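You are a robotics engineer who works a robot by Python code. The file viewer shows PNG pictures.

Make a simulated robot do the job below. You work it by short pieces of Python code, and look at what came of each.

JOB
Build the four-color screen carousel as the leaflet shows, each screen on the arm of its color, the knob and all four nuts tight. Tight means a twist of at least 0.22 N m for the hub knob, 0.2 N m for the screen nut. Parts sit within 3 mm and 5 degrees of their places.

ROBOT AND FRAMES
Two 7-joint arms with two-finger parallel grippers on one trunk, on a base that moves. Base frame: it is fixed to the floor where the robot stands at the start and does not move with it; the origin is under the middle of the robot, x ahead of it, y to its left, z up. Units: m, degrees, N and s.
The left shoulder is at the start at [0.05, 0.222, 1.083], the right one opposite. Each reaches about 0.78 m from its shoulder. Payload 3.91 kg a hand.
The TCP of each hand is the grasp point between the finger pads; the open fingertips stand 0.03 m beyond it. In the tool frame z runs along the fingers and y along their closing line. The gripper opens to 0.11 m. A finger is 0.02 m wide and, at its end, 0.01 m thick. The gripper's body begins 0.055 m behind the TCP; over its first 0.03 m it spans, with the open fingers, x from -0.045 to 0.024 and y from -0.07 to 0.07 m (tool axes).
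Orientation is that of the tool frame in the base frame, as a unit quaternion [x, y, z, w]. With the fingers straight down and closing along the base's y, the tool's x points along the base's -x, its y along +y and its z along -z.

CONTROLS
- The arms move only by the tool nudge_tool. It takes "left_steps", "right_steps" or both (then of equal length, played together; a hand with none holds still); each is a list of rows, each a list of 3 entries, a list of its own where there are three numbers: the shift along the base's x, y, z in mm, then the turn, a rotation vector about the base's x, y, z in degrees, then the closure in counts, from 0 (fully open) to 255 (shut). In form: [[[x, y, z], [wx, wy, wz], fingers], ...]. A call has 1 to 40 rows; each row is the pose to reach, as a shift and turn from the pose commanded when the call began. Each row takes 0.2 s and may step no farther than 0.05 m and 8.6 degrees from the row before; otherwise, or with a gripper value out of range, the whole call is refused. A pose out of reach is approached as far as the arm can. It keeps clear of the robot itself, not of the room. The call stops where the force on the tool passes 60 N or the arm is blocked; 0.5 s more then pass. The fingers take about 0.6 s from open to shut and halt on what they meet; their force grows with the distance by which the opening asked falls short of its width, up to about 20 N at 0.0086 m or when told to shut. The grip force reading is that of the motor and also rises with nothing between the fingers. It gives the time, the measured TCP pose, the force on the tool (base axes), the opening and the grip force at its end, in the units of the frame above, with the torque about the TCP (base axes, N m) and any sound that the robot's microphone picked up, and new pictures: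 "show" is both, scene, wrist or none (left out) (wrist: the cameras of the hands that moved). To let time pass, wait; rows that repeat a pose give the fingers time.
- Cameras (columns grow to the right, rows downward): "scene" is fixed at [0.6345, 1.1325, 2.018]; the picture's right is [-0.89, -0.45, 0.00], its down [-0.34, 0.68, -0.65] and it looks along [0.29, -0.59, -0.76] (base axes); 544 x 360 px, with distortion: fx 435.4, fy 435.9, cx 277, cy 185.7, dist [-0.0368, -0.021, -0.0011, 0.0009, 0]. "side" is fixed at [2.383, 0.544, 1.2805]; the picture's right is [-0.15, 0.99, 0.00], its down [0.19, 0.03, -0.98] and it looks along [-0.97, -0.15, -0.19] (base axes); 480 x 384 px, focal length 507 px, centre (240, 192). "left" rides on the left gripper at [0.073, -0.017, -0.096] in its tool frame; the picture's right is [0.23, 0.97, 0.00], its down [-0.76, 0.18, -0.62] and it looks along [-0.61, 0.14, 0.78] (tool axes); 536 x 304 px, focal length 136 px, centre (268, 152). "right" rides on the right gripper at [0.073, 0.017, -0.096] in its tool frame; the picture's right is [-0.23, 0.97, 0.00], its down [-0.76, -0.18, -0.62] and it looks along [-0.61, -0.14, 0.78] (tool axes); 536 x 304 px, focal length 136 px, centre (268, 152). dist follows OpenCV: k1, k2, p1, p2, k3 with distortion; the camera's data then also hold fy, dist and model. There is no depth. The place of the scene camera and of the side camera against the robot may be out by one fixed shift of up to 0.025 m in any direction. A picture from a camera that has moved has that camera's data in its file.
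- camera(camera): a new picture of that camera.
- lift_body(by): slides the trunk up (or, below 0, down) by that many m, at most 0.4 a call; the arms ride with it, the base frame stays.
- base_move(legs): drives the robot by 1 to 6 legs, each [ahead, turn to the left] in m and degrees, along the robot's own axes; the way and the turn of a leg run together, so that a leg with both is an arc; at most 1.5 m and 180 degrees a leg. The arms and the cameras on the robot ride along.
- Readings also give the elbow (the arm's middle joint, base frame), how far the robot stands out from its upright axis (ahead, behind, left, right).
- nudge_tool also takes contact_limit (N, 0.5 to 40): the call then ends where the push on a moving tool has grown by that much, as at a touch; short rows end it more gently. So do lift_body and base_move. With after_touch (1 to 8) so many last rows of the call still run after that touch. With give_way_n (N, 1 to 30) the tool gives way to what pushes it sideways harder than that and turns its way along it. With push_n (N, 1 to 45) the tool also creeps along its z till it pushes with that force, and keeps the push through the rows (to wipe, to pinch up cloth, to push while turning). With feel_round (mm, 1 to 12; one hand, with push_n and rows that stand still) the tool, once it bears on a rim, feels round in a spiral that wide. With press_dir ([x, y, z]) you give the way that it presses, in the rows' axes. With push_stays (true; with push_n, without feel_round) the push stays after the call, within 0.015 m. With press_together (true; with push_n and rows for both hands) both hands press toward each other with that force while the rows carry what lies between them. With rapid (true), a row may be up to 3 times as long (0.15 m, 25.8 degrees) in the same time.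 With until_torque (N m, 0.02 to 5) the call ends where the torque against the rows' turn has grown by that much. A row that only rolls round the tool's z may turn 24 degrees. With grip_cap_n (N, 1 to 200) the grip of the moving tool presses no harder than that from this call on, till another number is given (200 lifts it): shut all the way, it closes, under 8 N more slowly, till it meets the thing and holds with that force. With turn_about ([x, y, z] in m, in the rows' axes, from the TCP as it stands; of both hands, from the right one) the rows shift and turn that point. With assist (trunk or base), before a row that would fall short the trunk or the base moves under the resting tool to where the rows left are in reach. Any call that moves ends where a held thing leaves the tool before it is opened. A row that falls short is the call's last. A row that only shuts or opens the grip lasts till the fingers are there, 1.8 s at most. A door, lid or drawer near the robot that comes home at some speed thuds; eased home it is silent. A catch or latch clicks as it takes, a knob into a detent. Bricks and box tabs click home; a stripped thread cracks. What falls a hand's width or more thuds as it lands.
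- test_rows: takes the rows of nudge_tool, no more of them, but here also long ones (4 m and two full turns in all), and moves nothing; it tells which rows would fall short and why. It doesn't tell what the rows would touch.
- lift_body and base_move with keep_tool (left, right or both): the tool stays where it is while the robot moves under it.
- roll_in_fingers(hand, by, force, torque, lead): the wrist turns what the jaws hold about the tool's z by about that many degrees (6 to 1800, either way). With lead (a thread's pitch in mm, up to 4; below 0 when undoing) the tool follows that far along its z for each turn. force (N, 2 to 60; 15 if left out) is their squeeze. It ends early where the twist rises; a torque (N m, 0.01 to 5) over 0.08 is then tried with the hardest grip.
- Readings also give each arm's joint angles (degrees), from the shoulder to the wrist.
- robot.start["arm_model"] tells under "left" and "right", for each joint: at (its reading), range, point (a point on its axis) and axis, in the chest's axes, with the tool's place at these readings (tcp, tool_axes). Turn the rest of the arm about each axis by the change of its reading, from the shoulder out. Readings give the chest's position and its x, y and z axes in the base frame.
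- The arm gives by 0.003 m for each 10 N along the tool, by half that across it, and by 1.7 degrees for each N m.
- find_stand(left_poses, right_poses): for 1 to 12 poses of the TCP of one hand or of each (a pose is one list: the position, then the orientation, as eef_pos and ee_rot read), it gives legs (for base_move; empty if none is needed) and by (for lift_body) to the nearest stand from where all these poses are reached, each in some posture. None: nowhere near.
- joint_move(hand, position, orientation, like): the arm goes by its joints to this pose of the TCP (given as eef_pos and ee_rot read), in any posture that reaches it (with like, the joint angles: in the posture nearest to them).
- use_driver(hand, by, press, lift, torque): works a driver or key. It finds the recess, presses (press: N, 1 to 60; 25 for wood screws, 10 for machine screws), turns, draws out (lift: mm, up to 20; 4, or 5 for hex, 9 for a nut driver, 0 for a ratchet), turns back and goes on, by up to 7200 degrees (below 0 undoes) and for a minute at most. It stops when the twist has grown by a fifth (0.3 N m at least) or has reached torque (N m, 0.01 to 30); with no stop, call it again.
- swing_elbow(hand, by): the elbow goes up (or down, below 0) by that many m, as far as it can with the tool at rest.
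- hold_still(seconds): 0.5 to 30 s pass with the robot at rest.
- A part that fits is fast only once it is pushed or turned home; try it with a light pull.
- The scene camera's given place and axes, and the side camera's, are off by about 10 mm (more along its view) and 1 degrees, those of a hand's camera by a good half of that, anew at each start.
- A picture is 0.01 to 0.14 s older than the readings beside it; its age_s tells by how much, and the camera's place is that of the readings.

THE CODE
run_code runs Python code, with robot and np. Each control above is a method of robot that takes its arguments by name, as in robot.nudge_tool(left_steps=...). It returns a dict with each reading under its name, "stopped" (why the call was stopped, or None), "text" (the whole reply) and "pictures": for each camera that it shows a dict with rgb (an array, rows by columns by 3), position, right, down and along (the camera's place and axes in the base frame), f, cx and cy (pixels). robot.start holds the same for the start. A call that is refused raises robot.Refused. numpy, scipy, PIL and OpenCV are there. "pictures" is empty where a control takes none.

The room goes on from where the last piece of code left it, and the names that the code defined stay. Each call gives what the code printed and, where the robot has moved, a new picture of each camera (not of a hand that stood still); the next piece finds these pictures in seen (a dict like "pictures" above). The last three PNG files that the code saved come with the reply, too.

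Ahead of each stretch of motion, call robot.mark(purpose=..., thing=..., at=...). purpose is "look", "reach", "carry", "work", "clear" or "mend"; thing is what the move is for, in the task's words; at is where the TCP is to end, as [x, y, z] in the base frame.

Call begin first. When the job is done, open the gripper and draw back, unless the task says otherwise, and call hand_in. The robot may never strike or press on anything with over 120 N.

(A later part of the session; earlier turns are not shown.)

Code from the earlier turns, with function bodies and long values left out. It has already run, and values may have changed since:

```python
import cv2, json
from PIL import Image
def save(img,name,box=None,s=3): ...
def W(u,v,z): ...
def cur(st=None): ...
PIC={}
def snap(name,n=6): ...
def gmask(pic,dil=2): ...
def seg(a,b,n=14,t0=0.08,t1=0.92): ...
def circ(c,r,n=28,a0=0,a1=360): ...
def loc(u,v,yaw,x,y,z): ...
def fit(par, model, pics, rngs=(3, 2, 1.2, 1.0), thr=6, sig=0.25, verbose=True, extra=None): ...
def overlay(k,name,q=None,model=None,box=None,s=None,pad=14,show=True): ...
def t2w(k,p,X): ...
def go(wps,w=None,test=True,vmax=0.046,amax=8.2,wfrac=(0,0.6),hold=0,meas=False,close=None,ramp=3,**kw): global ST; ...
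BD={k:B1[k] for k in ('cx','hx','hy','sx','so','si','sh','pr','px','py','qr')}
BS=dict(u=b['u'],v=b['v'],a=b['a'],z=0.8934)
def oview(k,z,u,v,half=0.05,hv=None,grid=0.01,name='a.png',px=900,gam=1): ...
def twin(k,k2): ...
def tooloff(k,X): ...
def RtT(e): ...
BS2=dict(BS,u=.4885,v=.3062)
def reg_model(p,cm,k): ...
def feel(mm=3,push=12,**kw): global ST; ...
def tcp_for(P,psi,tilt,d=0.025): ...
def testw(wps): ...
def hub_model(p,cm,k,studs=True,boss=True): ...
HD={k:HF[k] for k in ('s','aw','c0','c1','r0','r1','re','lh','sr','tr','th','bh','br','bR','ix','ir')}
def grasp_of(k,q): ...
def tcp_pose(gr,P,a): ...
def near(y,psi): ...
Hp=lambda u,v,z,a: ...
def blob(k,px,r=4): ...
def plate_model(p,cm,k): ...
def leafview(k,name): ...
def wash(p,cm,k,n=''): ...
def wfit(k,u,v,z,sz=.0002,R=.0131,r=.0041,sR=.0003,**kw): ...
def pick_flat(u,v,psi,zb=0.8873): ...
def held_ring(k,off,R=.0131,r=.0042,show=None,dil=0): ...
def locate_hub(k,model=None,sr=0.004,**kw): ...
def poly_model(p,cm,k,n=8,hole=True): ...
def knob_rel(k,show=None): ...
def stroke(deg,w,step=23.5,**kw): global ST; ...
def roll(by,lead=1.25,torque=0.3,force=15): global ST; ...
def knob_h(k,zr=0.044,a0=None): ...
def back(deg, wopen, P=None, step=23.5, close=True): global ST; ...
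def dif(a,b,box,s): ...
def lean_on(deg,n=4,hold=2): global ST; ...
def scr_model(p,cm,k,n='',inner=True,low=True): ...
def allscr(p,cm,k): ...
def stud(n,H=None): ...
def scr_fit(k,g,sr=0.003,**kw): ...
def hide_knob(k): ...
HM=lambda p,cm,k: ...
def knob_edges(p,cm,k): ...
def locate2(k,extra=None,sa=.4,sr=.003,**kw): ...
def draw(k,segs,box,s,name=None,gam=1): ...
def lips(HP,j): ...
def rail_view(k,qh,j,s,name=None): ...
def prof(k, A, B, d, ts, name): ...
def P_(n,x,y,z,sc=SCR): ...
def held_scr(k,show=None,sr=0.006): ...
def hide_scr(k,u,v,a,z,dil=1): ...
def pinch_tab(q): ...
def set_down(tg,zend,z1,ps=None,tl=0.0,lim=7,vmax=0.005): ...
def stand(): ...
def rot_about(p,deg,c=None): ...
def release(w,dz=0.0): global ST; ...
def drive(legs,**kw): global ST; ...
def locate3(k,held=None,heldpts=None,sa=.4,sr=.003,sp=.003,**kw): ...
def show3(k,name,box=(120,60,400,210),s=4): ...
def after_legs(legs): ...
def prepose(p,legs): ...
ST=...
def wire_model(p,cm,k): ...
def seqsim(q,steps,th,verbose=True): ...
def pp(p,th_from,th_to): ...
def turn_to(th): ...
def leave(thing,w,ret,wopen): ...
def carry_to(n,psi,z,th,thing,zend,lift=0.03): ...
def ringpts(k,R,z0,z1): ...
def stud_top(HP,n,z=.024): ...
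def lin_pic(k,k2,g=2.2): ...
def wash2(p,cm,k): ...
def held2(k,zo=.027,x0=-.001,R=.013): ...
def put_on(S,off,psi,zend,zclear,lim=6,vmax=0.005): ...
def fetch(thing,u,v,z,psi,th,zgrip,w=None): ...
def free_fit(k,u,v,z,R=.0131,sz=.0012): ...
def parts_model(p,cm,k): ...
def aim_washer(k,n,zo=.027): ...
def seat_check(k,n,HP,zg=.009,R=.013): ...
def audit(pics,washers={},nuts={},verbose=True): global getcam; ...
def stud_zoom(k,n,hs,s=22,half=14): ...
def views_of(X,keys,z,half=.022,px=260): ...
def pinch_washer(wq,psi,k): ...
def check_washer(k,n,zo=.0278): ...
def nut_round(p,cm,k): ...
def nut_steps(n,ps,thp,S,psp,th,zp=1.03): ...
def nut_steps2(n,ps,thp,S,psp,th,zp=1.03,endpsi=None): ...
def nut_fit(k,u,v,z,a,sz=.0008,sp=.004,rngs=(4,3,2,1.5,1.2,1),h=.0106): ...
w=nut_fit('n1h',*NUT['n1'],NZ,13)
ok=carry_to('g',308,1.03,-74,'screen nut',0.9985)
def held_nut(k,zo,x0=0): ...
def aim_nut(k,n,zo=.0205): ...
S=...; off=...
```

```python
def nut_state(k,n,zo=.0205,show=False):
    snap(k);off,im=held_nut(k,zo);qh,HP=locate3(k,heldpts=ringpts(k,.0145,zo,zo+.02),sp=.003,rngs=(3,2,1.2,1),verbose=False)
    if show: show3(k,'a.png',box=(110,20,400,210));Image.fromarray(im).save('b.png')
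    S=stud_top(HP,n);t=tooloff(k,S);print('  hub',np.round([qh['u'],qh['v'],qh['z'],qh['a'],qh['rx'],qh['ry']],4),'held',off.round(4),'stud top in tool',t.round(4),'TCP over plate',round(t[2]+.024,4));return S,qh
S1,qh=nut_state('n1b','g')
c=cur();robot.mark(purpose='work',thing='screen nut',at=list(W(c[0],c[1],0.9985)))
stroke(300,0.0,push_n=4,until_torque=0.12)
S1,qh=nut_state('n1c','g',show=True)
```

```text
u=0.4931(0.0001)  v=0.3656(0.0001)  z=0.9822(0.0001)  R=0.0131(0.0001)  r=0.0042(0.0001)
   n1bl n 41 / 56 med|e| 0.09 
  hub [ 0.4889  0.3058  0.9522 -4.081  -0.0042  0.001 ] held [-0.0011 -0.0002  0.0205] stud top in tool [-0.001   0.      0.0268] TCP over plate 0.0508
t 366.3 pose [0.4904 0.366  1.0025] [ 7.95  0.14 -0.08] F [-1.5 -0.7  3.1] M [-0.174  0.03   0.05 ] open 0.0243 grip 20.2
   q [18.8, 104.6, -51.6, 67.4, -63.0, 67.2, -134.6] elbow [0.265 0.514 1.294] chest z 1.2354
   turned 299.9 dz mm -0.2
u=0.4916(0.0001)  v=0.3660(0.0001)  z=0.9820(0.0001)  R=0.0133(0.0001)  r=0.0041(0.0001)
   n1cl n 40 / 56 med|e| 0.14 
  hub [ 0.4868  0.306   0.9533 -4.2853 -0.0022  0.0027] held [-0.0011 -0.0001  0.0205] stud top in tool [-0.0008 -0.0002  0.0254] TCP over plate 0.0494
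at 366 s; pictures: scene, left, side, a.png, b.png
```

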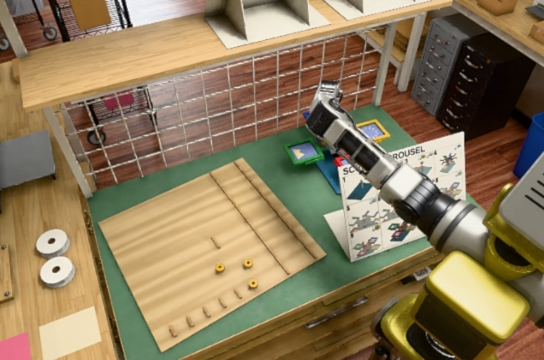

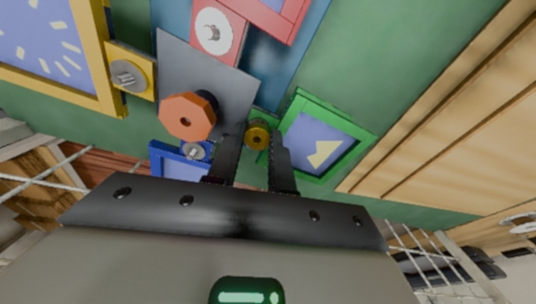

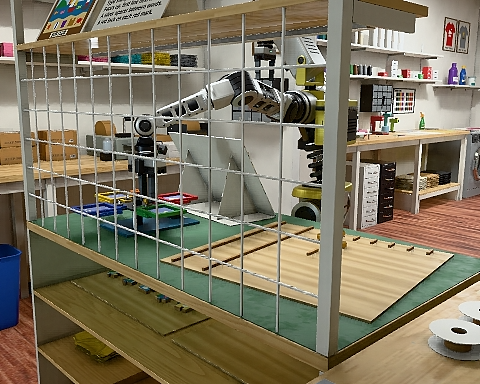

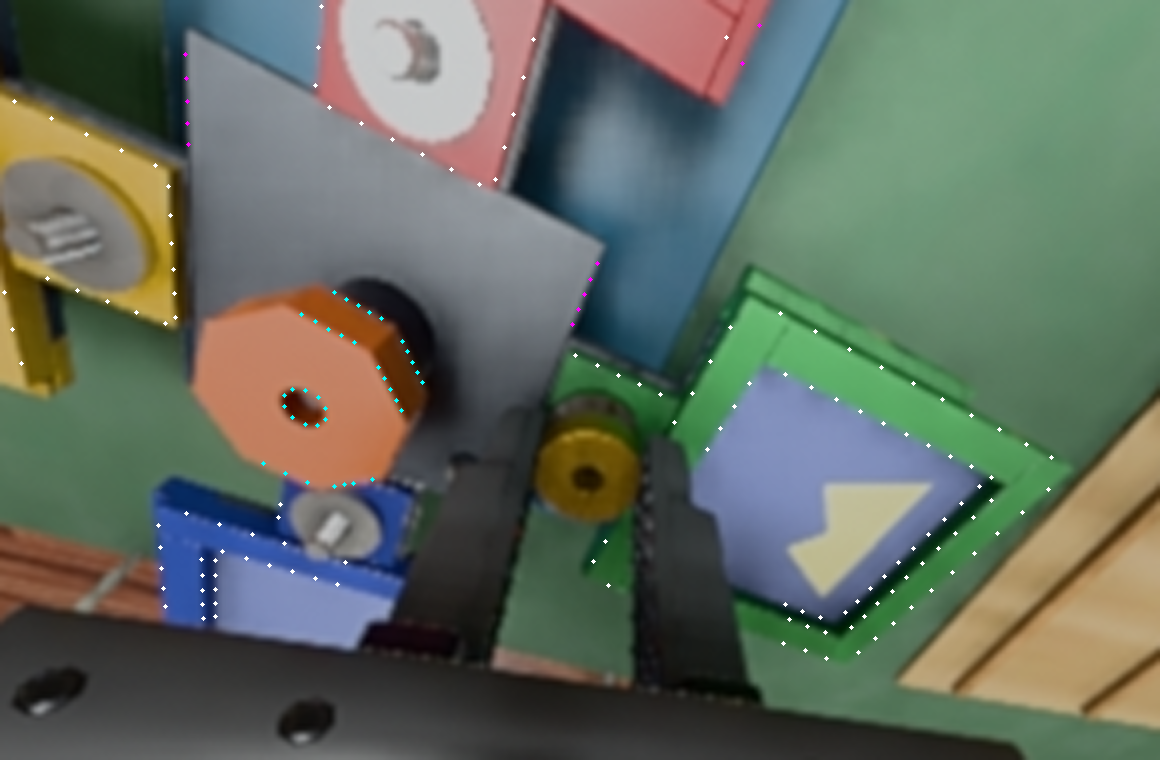

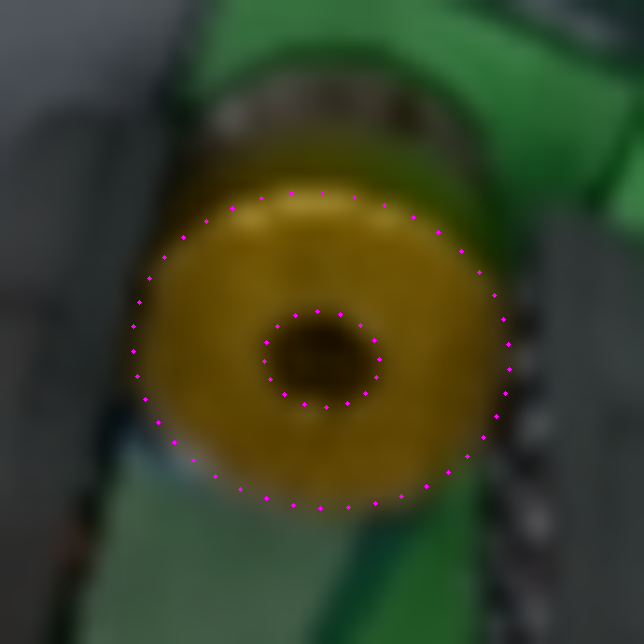

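```python
back(300,0.032,P=(0.4926,0.3660,1.0015))
S1,qh=nut_state('n1d','g')
```

```text
t 371.2 pose [0.4914 0.3659 0.9983] [307.99  -0.08   0.08] F [-2.8 -1.  -0.1] M [ 0.012  0.034 -0.02 ] open 0.0262 grip 20.2
   q [-26.3, 119.8, -44.3, 66.5, -18.2, 52.4, 145.1] elbow [0.26  0.429 1.351] chest z 1.2354
   > left_mean force: [-1.0, 0.15, 0.48]
u=0.4926(0.0001)  v=0.3647(0.0001)  z=0.9778(0.0001)  R=0.0136(0.0001)  r=0.0044(0.0001)
   n1dl n 41 / 56 med|e| 0.17 
  hub [ 0.4884  0.3062  0.9516 -4.4454  0.0009  0.0059] held [-0.0017  0.0001  0.0205] stud top in tool [-0.001   0.0015  0.0227] TCP over plate 0.0467
at 371 s; pictures: scene, left, side
```

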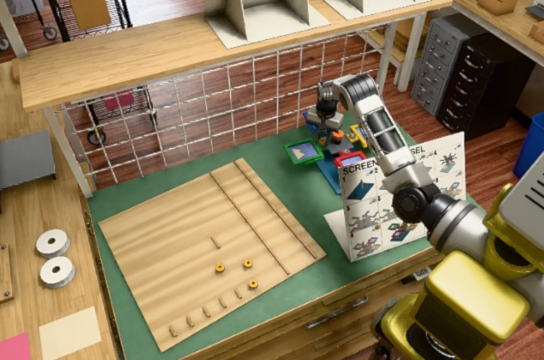

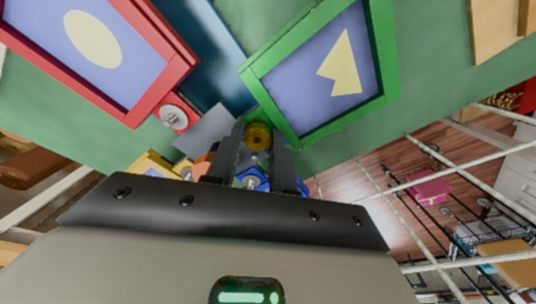

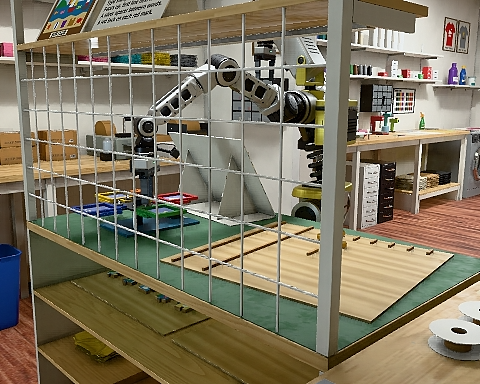

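```python
stroke(300,0.0,push_n=3,until_torque=0.12)
S1,qh=nut_state('n1e','g',zo=.018,show=True)
```

```text
t 374.9 pose [0.4941 0.366  0.9981] [ 7.73 -0.03  0.11] F [ 0.1 -0.6  2.5] M [ 0.007 -0.058  0.08 ] open 0.0262 grip 20.4
   q [18.2, 103.7, -51.0, 66.3, -63.4, 67.3, -135.2] elbow [0.267 0.509 1.289] chest z 1.2341
   turned 300.3 dz mm -0.2
u=0.4943(0.0001)  v=0.3660(0.0001)  z=0.9801(0.0001)  R=0.0136(0.0001)  r=0.0042(0.0001)
   n1el n 42 / 56 med|e| 0.09 
  hub [ 0.4879  0.306   0.9535 -4.9443 -0.0022  0.0044] held [-0.0002 -0.      0.018 ] stud top in tool [ 0.0009 -0.0001  0.0208] TCP over plate 0.0448
at 375 s; pictures: scene, left, side, a.png, b.png
```

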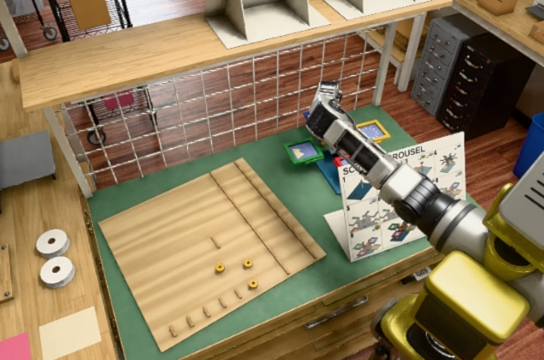

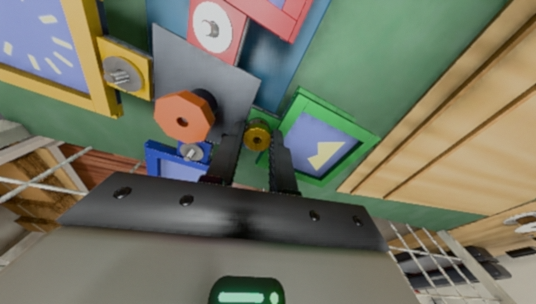

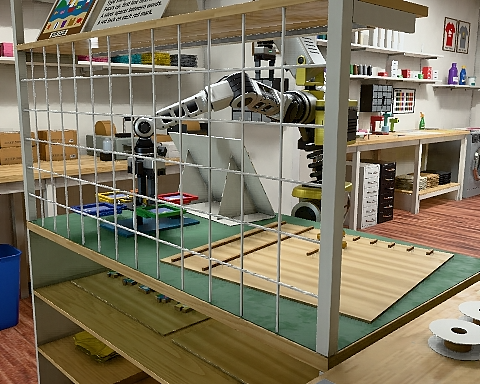

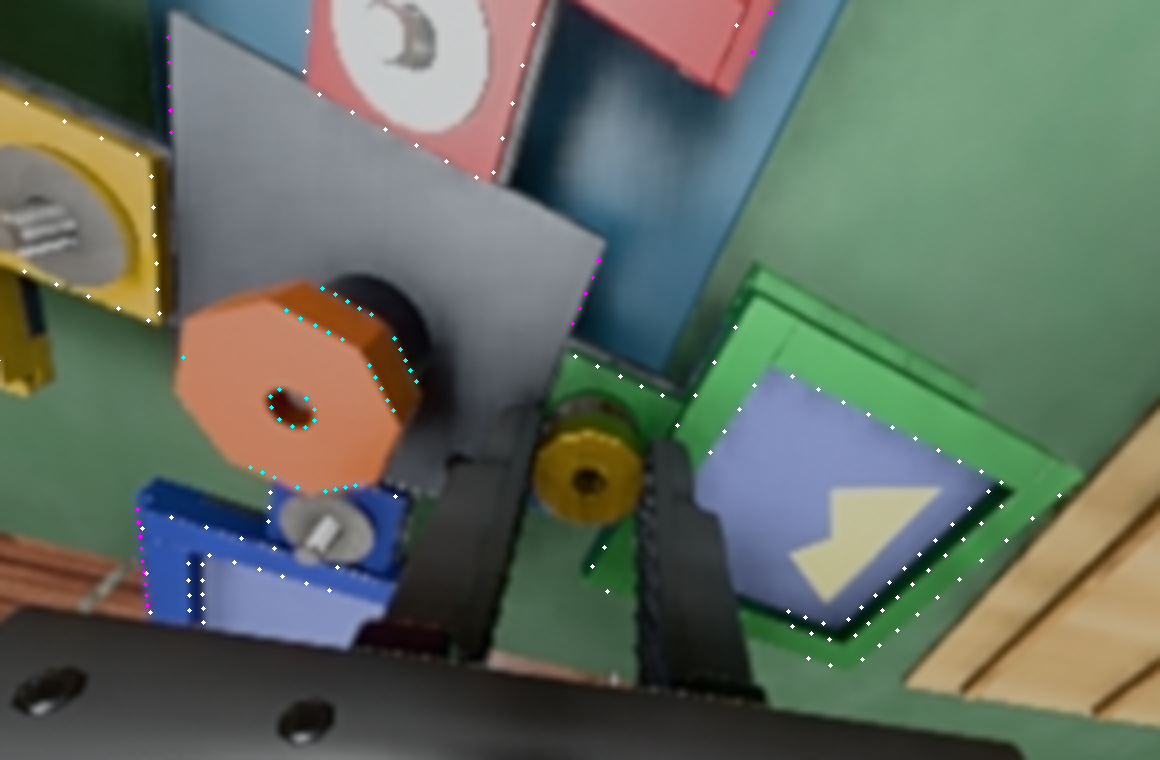

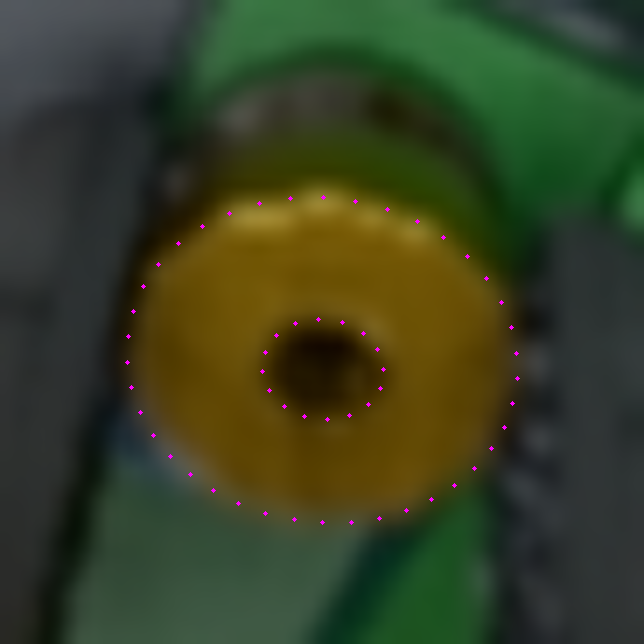

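```python
import types
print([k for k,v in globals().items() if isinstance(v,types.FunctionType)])
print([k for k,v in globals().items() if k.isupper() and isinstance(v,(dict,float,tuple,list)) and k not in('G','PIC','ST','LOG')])
for nm in ('BASE','BP','B0'):
    if nm in globals(): print(nm,globals()[nm])
```

```text
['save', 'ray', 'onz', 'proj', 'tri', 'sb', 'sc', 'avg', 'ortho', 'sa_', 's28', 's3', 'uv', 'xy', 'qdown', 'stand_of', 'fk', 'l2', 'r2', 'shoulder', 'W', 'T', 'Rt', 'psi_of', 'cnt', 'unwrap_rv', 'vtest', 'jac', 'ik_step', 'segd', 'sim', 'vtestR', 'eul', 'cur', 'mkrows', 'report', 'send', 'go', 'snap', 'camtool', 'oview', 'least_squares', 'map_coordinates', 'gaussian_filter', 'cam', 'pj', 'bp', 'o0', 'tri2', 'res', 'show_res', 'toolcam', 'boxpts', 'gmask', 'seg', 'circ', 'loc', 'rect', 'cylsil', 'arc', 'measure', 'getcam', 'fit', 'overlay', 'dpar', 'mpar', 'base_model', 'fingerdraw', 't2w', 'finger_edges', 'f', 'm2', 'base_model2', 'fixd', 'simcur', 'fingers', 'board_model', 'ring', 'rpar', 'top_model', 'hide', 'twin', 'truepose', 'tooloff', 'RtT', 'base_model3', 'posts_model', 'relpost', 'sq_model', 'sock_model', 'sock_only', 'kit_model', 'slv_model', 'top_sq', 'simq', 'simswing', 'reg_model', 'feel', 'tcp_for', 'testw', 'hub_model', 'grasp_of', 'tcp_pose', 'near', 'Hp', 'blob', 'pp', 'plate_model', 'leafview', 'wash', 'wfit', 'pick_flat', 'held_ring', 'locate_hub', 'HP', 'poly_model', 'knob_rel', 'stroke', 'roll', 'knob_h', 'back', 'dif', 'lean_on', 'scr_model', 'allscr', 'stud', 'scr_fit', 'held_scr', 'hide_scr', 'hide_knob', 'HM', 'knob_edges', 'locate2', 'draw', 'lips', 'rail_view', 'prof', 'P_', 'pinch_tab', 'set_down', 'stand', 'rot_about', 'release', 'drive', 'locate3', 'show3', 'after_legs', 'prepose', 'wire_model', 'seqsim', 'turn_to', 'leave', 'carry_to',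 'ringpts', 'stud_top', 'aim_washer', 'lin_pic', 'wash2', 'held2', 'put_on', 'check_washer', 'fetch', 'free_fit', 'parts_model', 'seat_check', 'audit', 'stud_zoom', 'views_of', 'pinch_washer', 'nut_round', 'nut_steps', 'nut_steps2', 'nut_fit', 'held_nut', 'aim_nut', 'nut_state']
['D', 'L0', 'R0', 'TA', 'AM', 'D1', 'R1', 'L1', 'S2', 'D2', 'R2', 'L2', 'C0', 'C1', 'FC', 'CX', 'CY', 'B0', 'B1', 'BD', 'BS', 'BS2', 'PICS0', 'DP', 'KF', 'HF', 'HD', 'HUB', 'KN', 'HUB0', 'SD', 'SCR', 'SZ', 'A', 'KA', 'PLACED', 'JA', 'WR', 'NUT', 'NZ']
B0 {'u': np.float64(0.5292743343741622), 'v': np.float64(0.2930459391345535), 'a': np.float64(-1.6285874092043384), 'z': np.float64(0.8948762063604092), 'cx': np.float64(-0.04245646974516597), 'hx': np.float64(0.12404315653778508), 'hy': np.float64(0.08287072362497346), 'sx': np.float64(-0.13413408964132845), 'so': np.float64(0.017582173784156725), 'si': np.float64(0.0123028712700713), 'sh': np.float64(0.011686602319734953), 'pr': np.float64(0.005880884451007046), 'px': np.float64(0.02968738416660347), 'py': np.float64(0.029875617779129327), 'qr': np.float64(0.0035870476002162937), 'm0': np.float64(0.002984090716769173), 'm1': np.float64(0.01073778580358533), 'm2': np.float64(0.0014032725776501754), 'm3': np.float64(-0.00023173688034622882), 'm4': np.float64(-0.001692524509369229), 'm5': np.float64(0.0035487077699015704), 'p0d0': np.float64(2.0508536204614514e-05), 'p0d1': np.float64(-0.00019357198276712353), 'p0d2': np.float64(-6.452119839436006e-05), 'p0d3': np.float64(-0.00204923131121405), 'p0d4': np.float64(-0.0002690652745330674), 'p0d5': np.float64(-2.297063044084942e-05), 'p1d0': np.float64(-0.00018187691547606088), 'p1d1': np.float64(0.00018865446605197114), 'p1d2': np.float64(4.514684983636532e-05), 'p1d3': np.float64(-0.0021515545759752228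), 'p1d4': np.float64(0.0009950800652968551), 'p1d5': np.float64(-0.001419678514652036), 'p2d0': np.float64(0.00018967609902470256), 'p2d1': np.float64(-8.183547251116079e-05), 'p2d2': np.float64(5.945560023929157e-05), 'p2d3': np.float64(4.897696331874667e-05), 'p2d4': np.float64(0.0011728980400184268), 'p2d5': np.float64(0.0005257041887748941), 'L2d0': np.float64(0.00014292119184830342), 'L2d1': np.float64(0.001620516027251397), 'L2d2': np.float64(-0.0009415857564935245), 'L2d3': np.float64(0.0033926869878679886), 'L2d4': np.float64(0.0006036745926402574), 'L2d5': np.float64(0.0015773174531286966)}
at 375 s; pictures: none, as the robot has not moved
```

```python
print(BD,BS,BS2,HD,sep='\n')
ims=[oview(k,0.895,0.45,0.33,half=.17,grid=0.02,name=None,px=640) for k in ('w4done','n1a','n1c','n1e')]
Image.fromarray(np.vstack([np.hstack([i[:640,:640] for i in ims[:2]]),np.hstack([i[:640,:640] for i in ims[2:]])])).save('a.png')
```

```text
{'cx': np.float64(-0.04239382259790442), 'hx': np.float64(0.12372007996110929), 'hy': np.float64(0.0826872152675084), 'sx': np.float64(-0.13373408164436407), 'so': np.float64(0.017531083865399564), 'si': np.float64(0.012281148442133195), 'sh': np.float64(0.0117528172619707), 'pr': np.float64(0.00586417236297605), 'px': np.float64(0.029744164662183582), 'py': np.float64(0.02988254132121572), 'qr': np.float64(0.003585627858002241)}
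{'u': np.float64(0.48821195969715636), 'v': np.float64(0.30502340006574813), 'a': np.float64(-2.779036718003118), 'z': 0.8934}
{'u': 0.4885, 'v': 0.3062, 'a': np.float64(-2.779036718003118), 'z': 0.8934}
{'s': 0.044, 'aw': 0.02, 'c0': 0.078, 'c1': 0.09, 'r0': 0.04, 'r1': 0.055, 're': 0.15, 'lh': 0.004, 'sr': 0.06, 'tr': np.float64(0.003893435863648137), 'th': 0.024, 'bh': 0.0185, 'br': 0.0061, 'bR': 0.014, 'ix': 0.03, 'ir': 0.0045}
at 375 s; pictures: a.png
```

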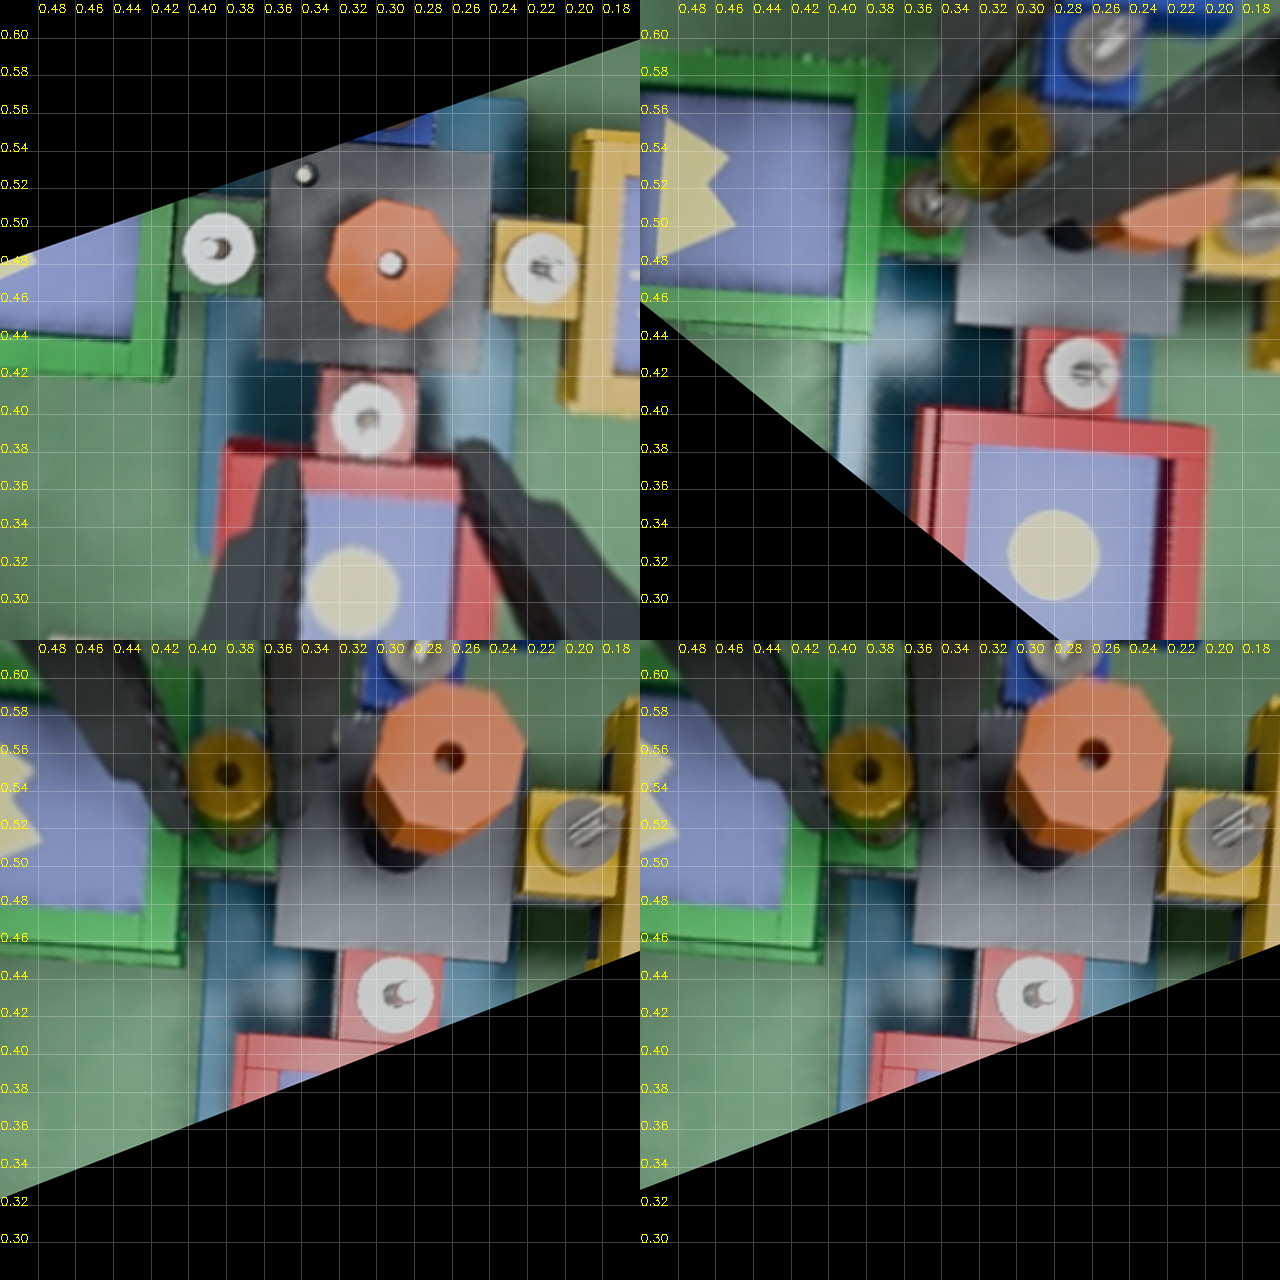

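```python
def base_angle(k,u0,u1,side=1):
    twin(k,k+'b');PIC[k+'b']['mask']=gmask(PIC[k])
    def m(p,cm,kk):
        return [seg(loc(.4885,.3062,p['a'],u0-.4885,side*BD['hy']+p['d'],.8934),loc(.4885,.3062,p['a'],u1-.4885,side*BD['hy']+p['d'],.8934),50,0.01,.99)]
    q=fit(dict(a=(-2.8,3),d=(0,.004)),m,[k+'b'],rngs=(4,3,2,1.2,1),thr=4);return q
for k,u0,u1 in (('w4done',.33,.455),('n1a',.385,.43),('n1c',.37,.485),('n1e',.375,.485)):
    q=base_angle(k,u0,u1)
```

```text
a=-2.4397(0.1050)  d=-0.0011(0.0002)
   w4doneb n 46 / 50 med|e| 0.08 
a=-2.1872(0.1915)  d=0.0017(0.0003)
   n1ab n 50 / 50 med|e| 0.03 
a=-3.1020(0.0942)  d=-0.0007(0.0001)
   n1cb n 50 / 50 med|e| 0.12 
a=-2.9022(0.0957)  d=-0.0007(0.0001)
   n1eb n 50 / 50 med|e| 0.12
at 375 s; pictures: none, as the robot has not moved
```

```python
back(300,0.032,P=(0.4934,0.3660,1.0005))
S1,qh=nut_state('n1f','g',zo=.019)
stroke(300,0.0,push_n=3,until_torque=0.12)
S1,qh=nut_state('n1g2','g',zo=.019,show=True)
```

```text
t 379.4 pose [0.4929 0.3657 0.9992] [307.82   0.     0.16] F [ 0.1 -0.7 -0.1] M [0.012 0.034 0.03 ] open 0.0261 grip 20.5
   q [-26.6, 120.1, -44.5, 66.7, -17.7, 52.0, 144.9] elbow [0.264 0.428 1.352] chest z 1.2341
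   > left_mean force: [-0.11, -0.13, -0.24]
u=0.4933(0.0001)  v=0.3654(0.0001)  z=0.9802(0.0001)  R=0.0133(0.0001)  r=0.0043(0.0001)
   n1fl n 41 / 56 med|e| 0.10 
  hub [ 0.4882  0.3063  0.9533 -4.4419 -0.0032  0.0023] held [-0.0005  0.      0.019 ] stud top in tool [0.0003 0.0002 0.0221] TCP over plate 0.0461
t 383.0 pose [0.4935 0.365  0.9978] [ 7.59  0.14 -0.08] F [ 0.8 -0.   3.3] M [-0.048  0.013  0.   ] open 0.0261 grip 19.8
   q [18.9, 103.8, -51.8, 66.6, -63.2, 66.9, -135.4] elbow [0.27  0.514 1.289] chest z 1.2341
   turned 300.2 dz mm -1.4
u=0.4942(0.0001)  v=0.3651(0.0001)  z=0.9788(0.0001)  R=0.0136(0.0001)  r=0.0042(0.0001)
   n1g2l n 42 / 56 med|e| 0.13 
  hub [ 0.488   0.3049  0.9532 -4.8438 -0.0006  0.0024] held [-0.0007 -0.      0.019 ] stud top in tool [ 0.0004 -0.0002  0.0207] TCP over plate 0.0447
at 383 s; pictures: scene, side, a.png, b.png
```

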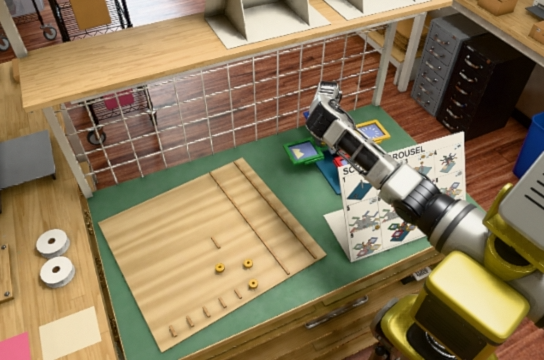

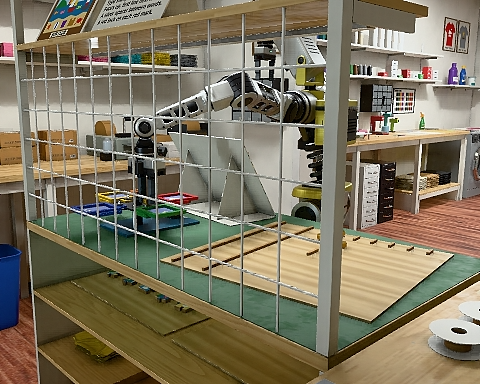

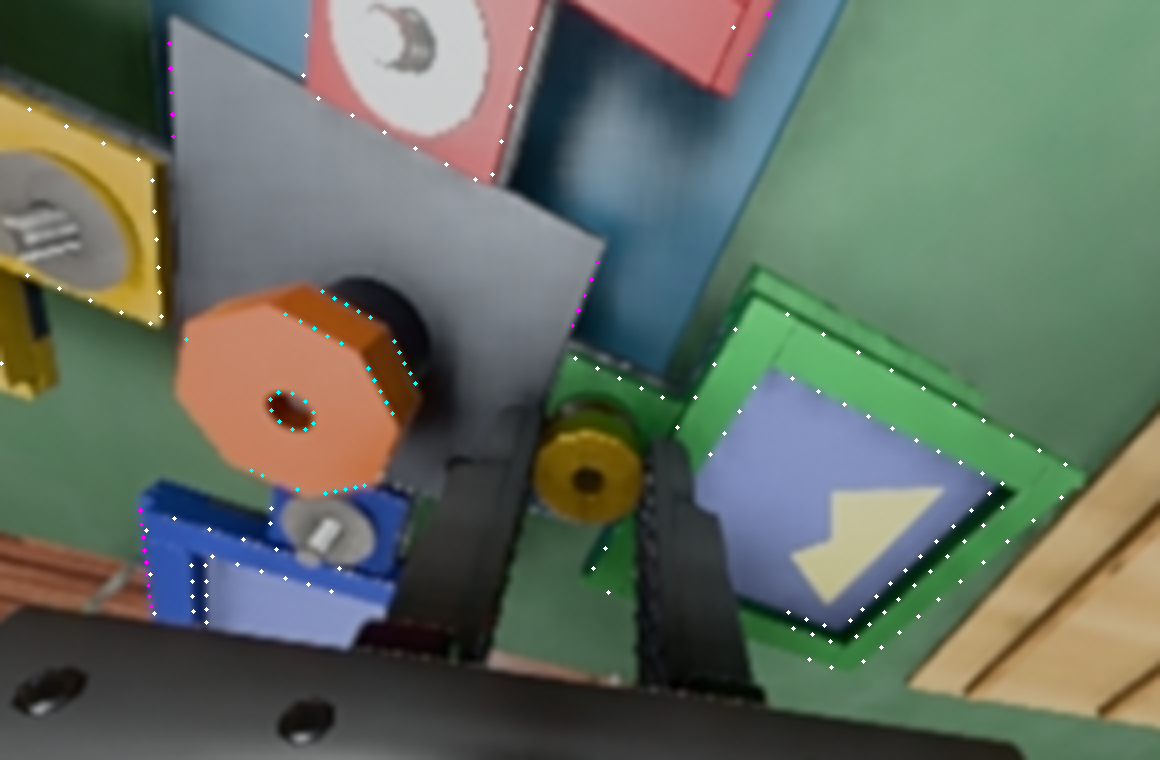

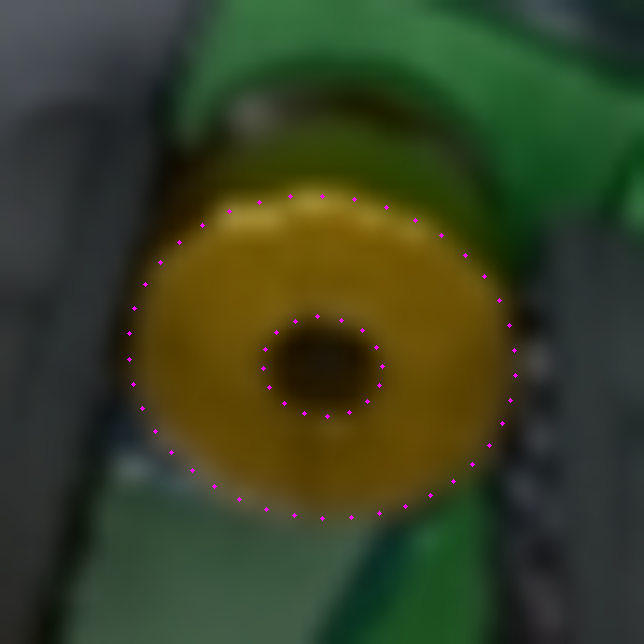

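```python
back(300,0.032,P=(0.4934,0.3660,0.9995))
stroke(300,0.0,push_n=3,until_torque=0.12)
S1,qh=nut_state('n1h2','g',zo=.0185,show=True)
```

```text
t 387.5 pose [0.492  0.3667 0.9972] [307.99   0.     0.16] F [-1.9 -0.5  1.1] M [ 0.027  0.046 -0.02 ] open 0.0244 grip 19.9
   q [-26.7, 120.1, -44.6, 66.8, -17.6, 52.0, 144.8] elbow [0.26 0.43 1.35] chest z 1.2341
   > left_mean force: [-0.48, 0.35, -0.14]
t 390.2 pose [0.4934 0.3651 0.9974] [127.01  -0.33   0.32] F [-0.1  0.5  1. ] M [-0.001 -0.064 -0.13 ] open 0.0244 grip 20.7
   q [5.6, 106.8, -46.2, 66.4, -54.6, 62.9, -18.9] elbow [0.268 0.498 1.306] chest z 1.2341
   > stopped in row 10 (left hand): the torque grew by the amount asked; the commanded pose is now the measured one
   turned 181.0 dz mm 0.2
u=0.4929(0.0001)  v=0.3658(0.0001)  z=0.9789(0.0001)  R=0.0135(0.0001)  r=0.0043(0.0001)
   n1h2l n 38 / 56 med|e| 0.18 
  hub [ 0.4887  0.3054  0.9527 -4.1414  0.0008  0.0033] held [-0.0009 -0.0001  0.0185] stud top in tool [-0.0004  0.      0.0207] TCP over plate 0.0447
at 390 s; pictures: scene, left, side, a.png, b.png
```

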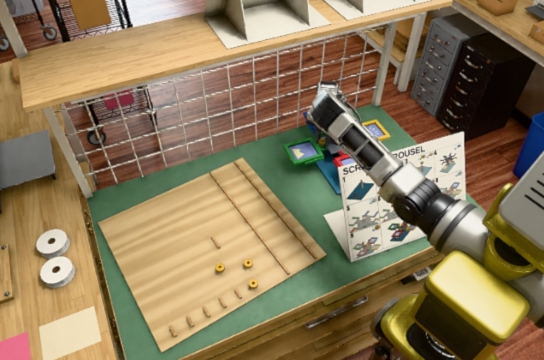

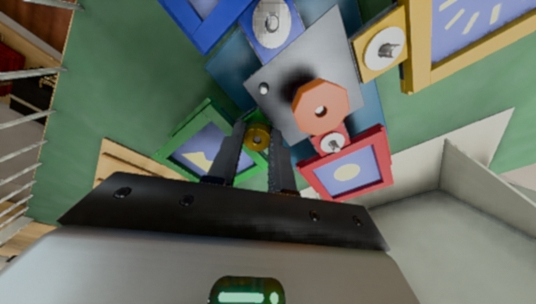

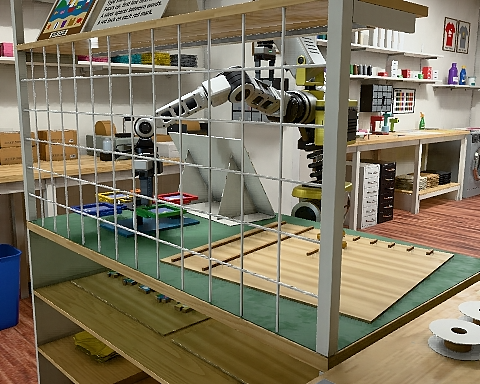

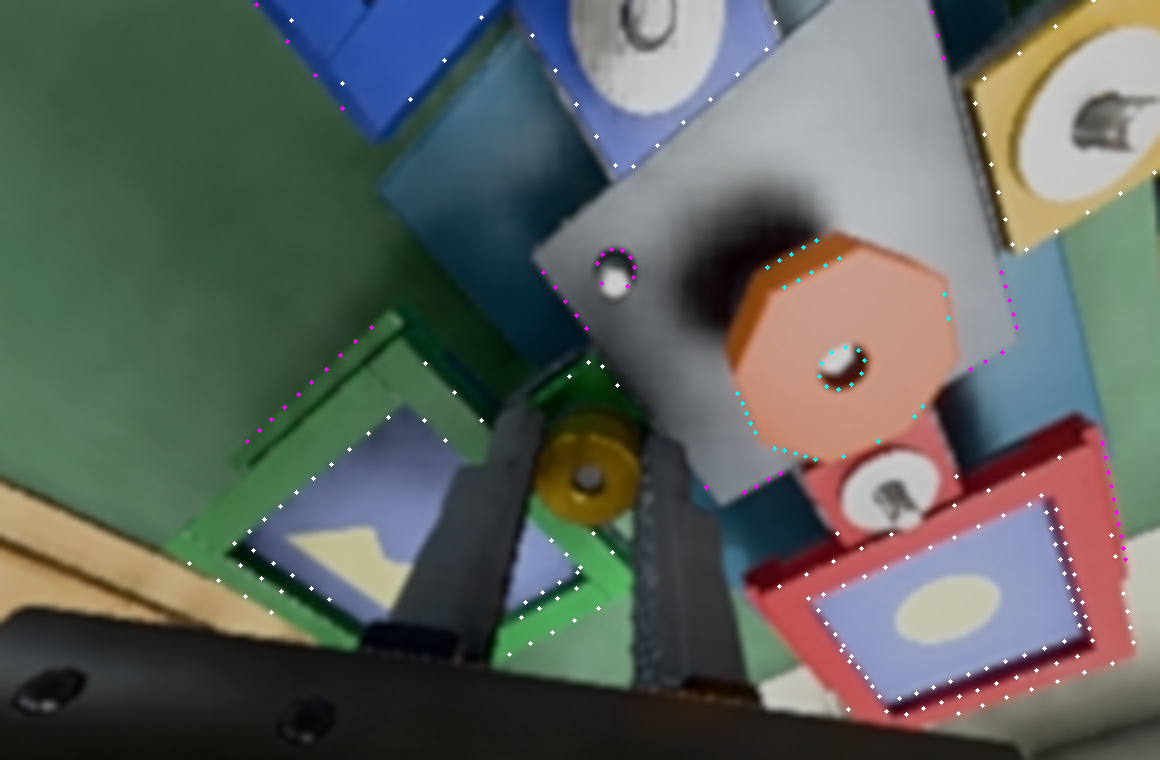

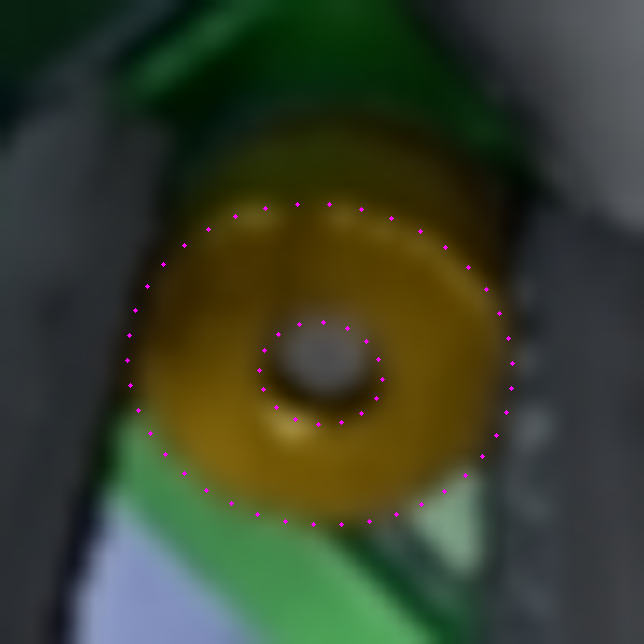

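```python
lean_on(20,n=4,hold=3)
print([l for l in ST['text'].split('\n') if 'torque' in l or 'sound' in l])
```

```text
t 391.6 pose [0.4935 0.3661 0.9973] [107.55  -0.4    0.42] F [-0.  -1.4 -0.2] M [-0.001  0.05   0.22 ] open 0.0248 grip 20.4
   q [8.3, 106.1, -47.3, 66.2, -56.1, 64.0, -38.1] elbow [0.268 0.504 1.303] chest z 1.2341
   > left_mean force: [-2.12, -0.56, 0.02]
   turned 19.5
['left_ft_torque: [0.03, 0.04, 0.22]', 'right_ft_torque: [-0.01, 0.0, 0.03]']
at 392 s; pictures: scene, left, side
```

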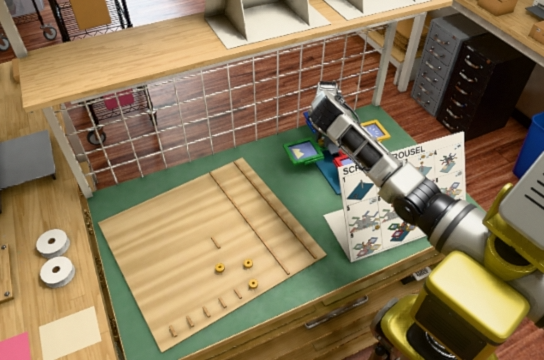

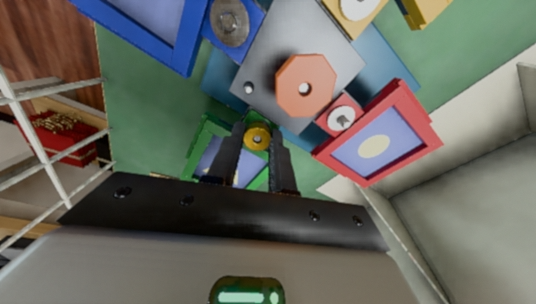

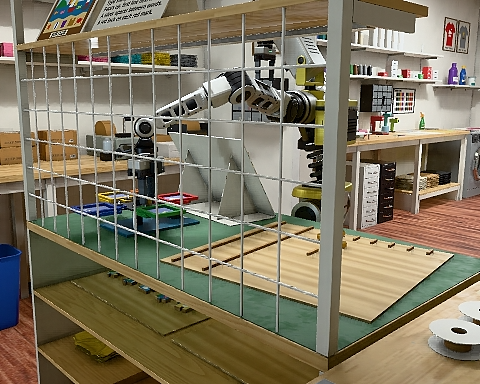

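```python
rr=robot.camera(camera='left');print(rr['text'][:600])
lean_on(18,n=4,hold=2)
print([l for l in ST['text'].split('\n') if 'torque' in l or 'sound' in l])
```

```text
taken
t 392.9 pose [0.4935 0.3662 0.9973] [89.55 -0.26  0.25] F [0.1 1.1 0.2] M [-0.001  0.05   0.14 ] open 0.0259 grip 19.7
   q [10.4, 105.4, -47.9, 66.1, -57.9, 64.8, -55.5] elbow [0.266 0.506 1.304] chest z 1.2341
   > left_mean force: [-0.12, -0.02, -0.03]
   turned 18.0
['left_ft_torque: [0.03, 0.04, 0.14]', 'right_ft_torque: [0.02, -0.02, -0.02]']
at 393 s; pictures: scene, left, side
```

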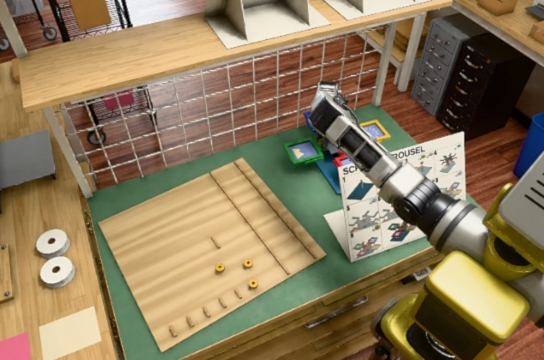

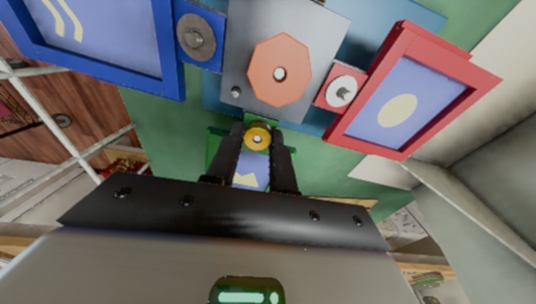

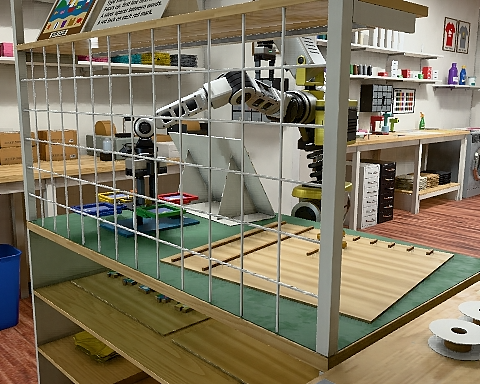

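```python
S1,qh=nut_state('n1i','g',zo=.0185,show=True)
snap('n1i2',n=16)
def zoom(k,box=(236,116,280,160),s=16,g=0.6):
    x0,y0,x1,y1=box;im=PIC[k]['rgbf'][y0:y1,x0:x1];im=np.clip(255*(im/255)**g,0,255).astype(np.uint8);return cv2.resize(im,None,fx=s,fy=s,interpolation=cv2.INTER_LANCZOS4)
Image.fromarray(np.hstack([zoom('n1h2'),zoom('n1i2')])).save('b.png')
print(ST['text'])
```

```text
u=0.4932(0.0001)  v=0.3658(0.0001)  z=0.9788(0.0001)  R=0.0130(0.0001)  r=0.0046(0.0001)
   n1il n 43 / 56 med|e| 0.14 
  hub [ 0.4887  0.3056  0.9525 -4.4334 -0.0004 -0.0003] held [0.0004 0.0002 0.0185] stud top in tool [0.0007 0.0001 0.0209] TCP over plate 0.0449
clock: 392.9
left_eef_pos: [0.9985, 0.0511, 0.9973]
left_ee_rot: [-0.439, 0.899, 0.001, -0.003]
left_force: [0.8, 0.8, 0.2]
left_mean force: [-0.12, -0.02, -0.03]
left_ft_torque: [0.03, 0.04, 0.14]
left_opening: 0.0259
left_grip_force: 19.7
left_joint angles: [10.4, 105.4, -47.9, 66.1, -57.9, 64.8, -55.5]
left_elbow: [0.9032, 0.3008, 1.3041]
right_eef_pos: [0.1984, 0.3061, 1.3714]
right_ee_rot: [0.828, 0.56, 0.001, 0.0]
right_force: [-0.4, -1.1, 0.1]
right_mean force: [0.17, 0.08, -0.09]
right_ft_torque: [0.02, -0.02, -0.02]
right_opening: 0.1102
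right_grip_force: 0.0
right_joint angles: [139.3, 36.1, -86.7, 95.2, -43.6, 115.2, -108.6]
right_elbow: [0.0143, 0.4815, 1.4269]
left joints allow a turn about the tool's z of: [120.0, -280.0]
trunk travel left (down, up): [-0.476, 0.006]
robot x, y, heading: [0.4482, 0.5374, -111.9]
stands out: [0.353, 0.293, 0.754, 0.444]
chest position: [0.4465, 0.5372, 1.2341]
chest axes: [[-0.3717, -0.9284, 0.0], [0.9284, -0.3717, 0.0], [0.0, 0.0, 1.0]]
stops so far: 1
at 393 s; pictures: a.png, b.png
```

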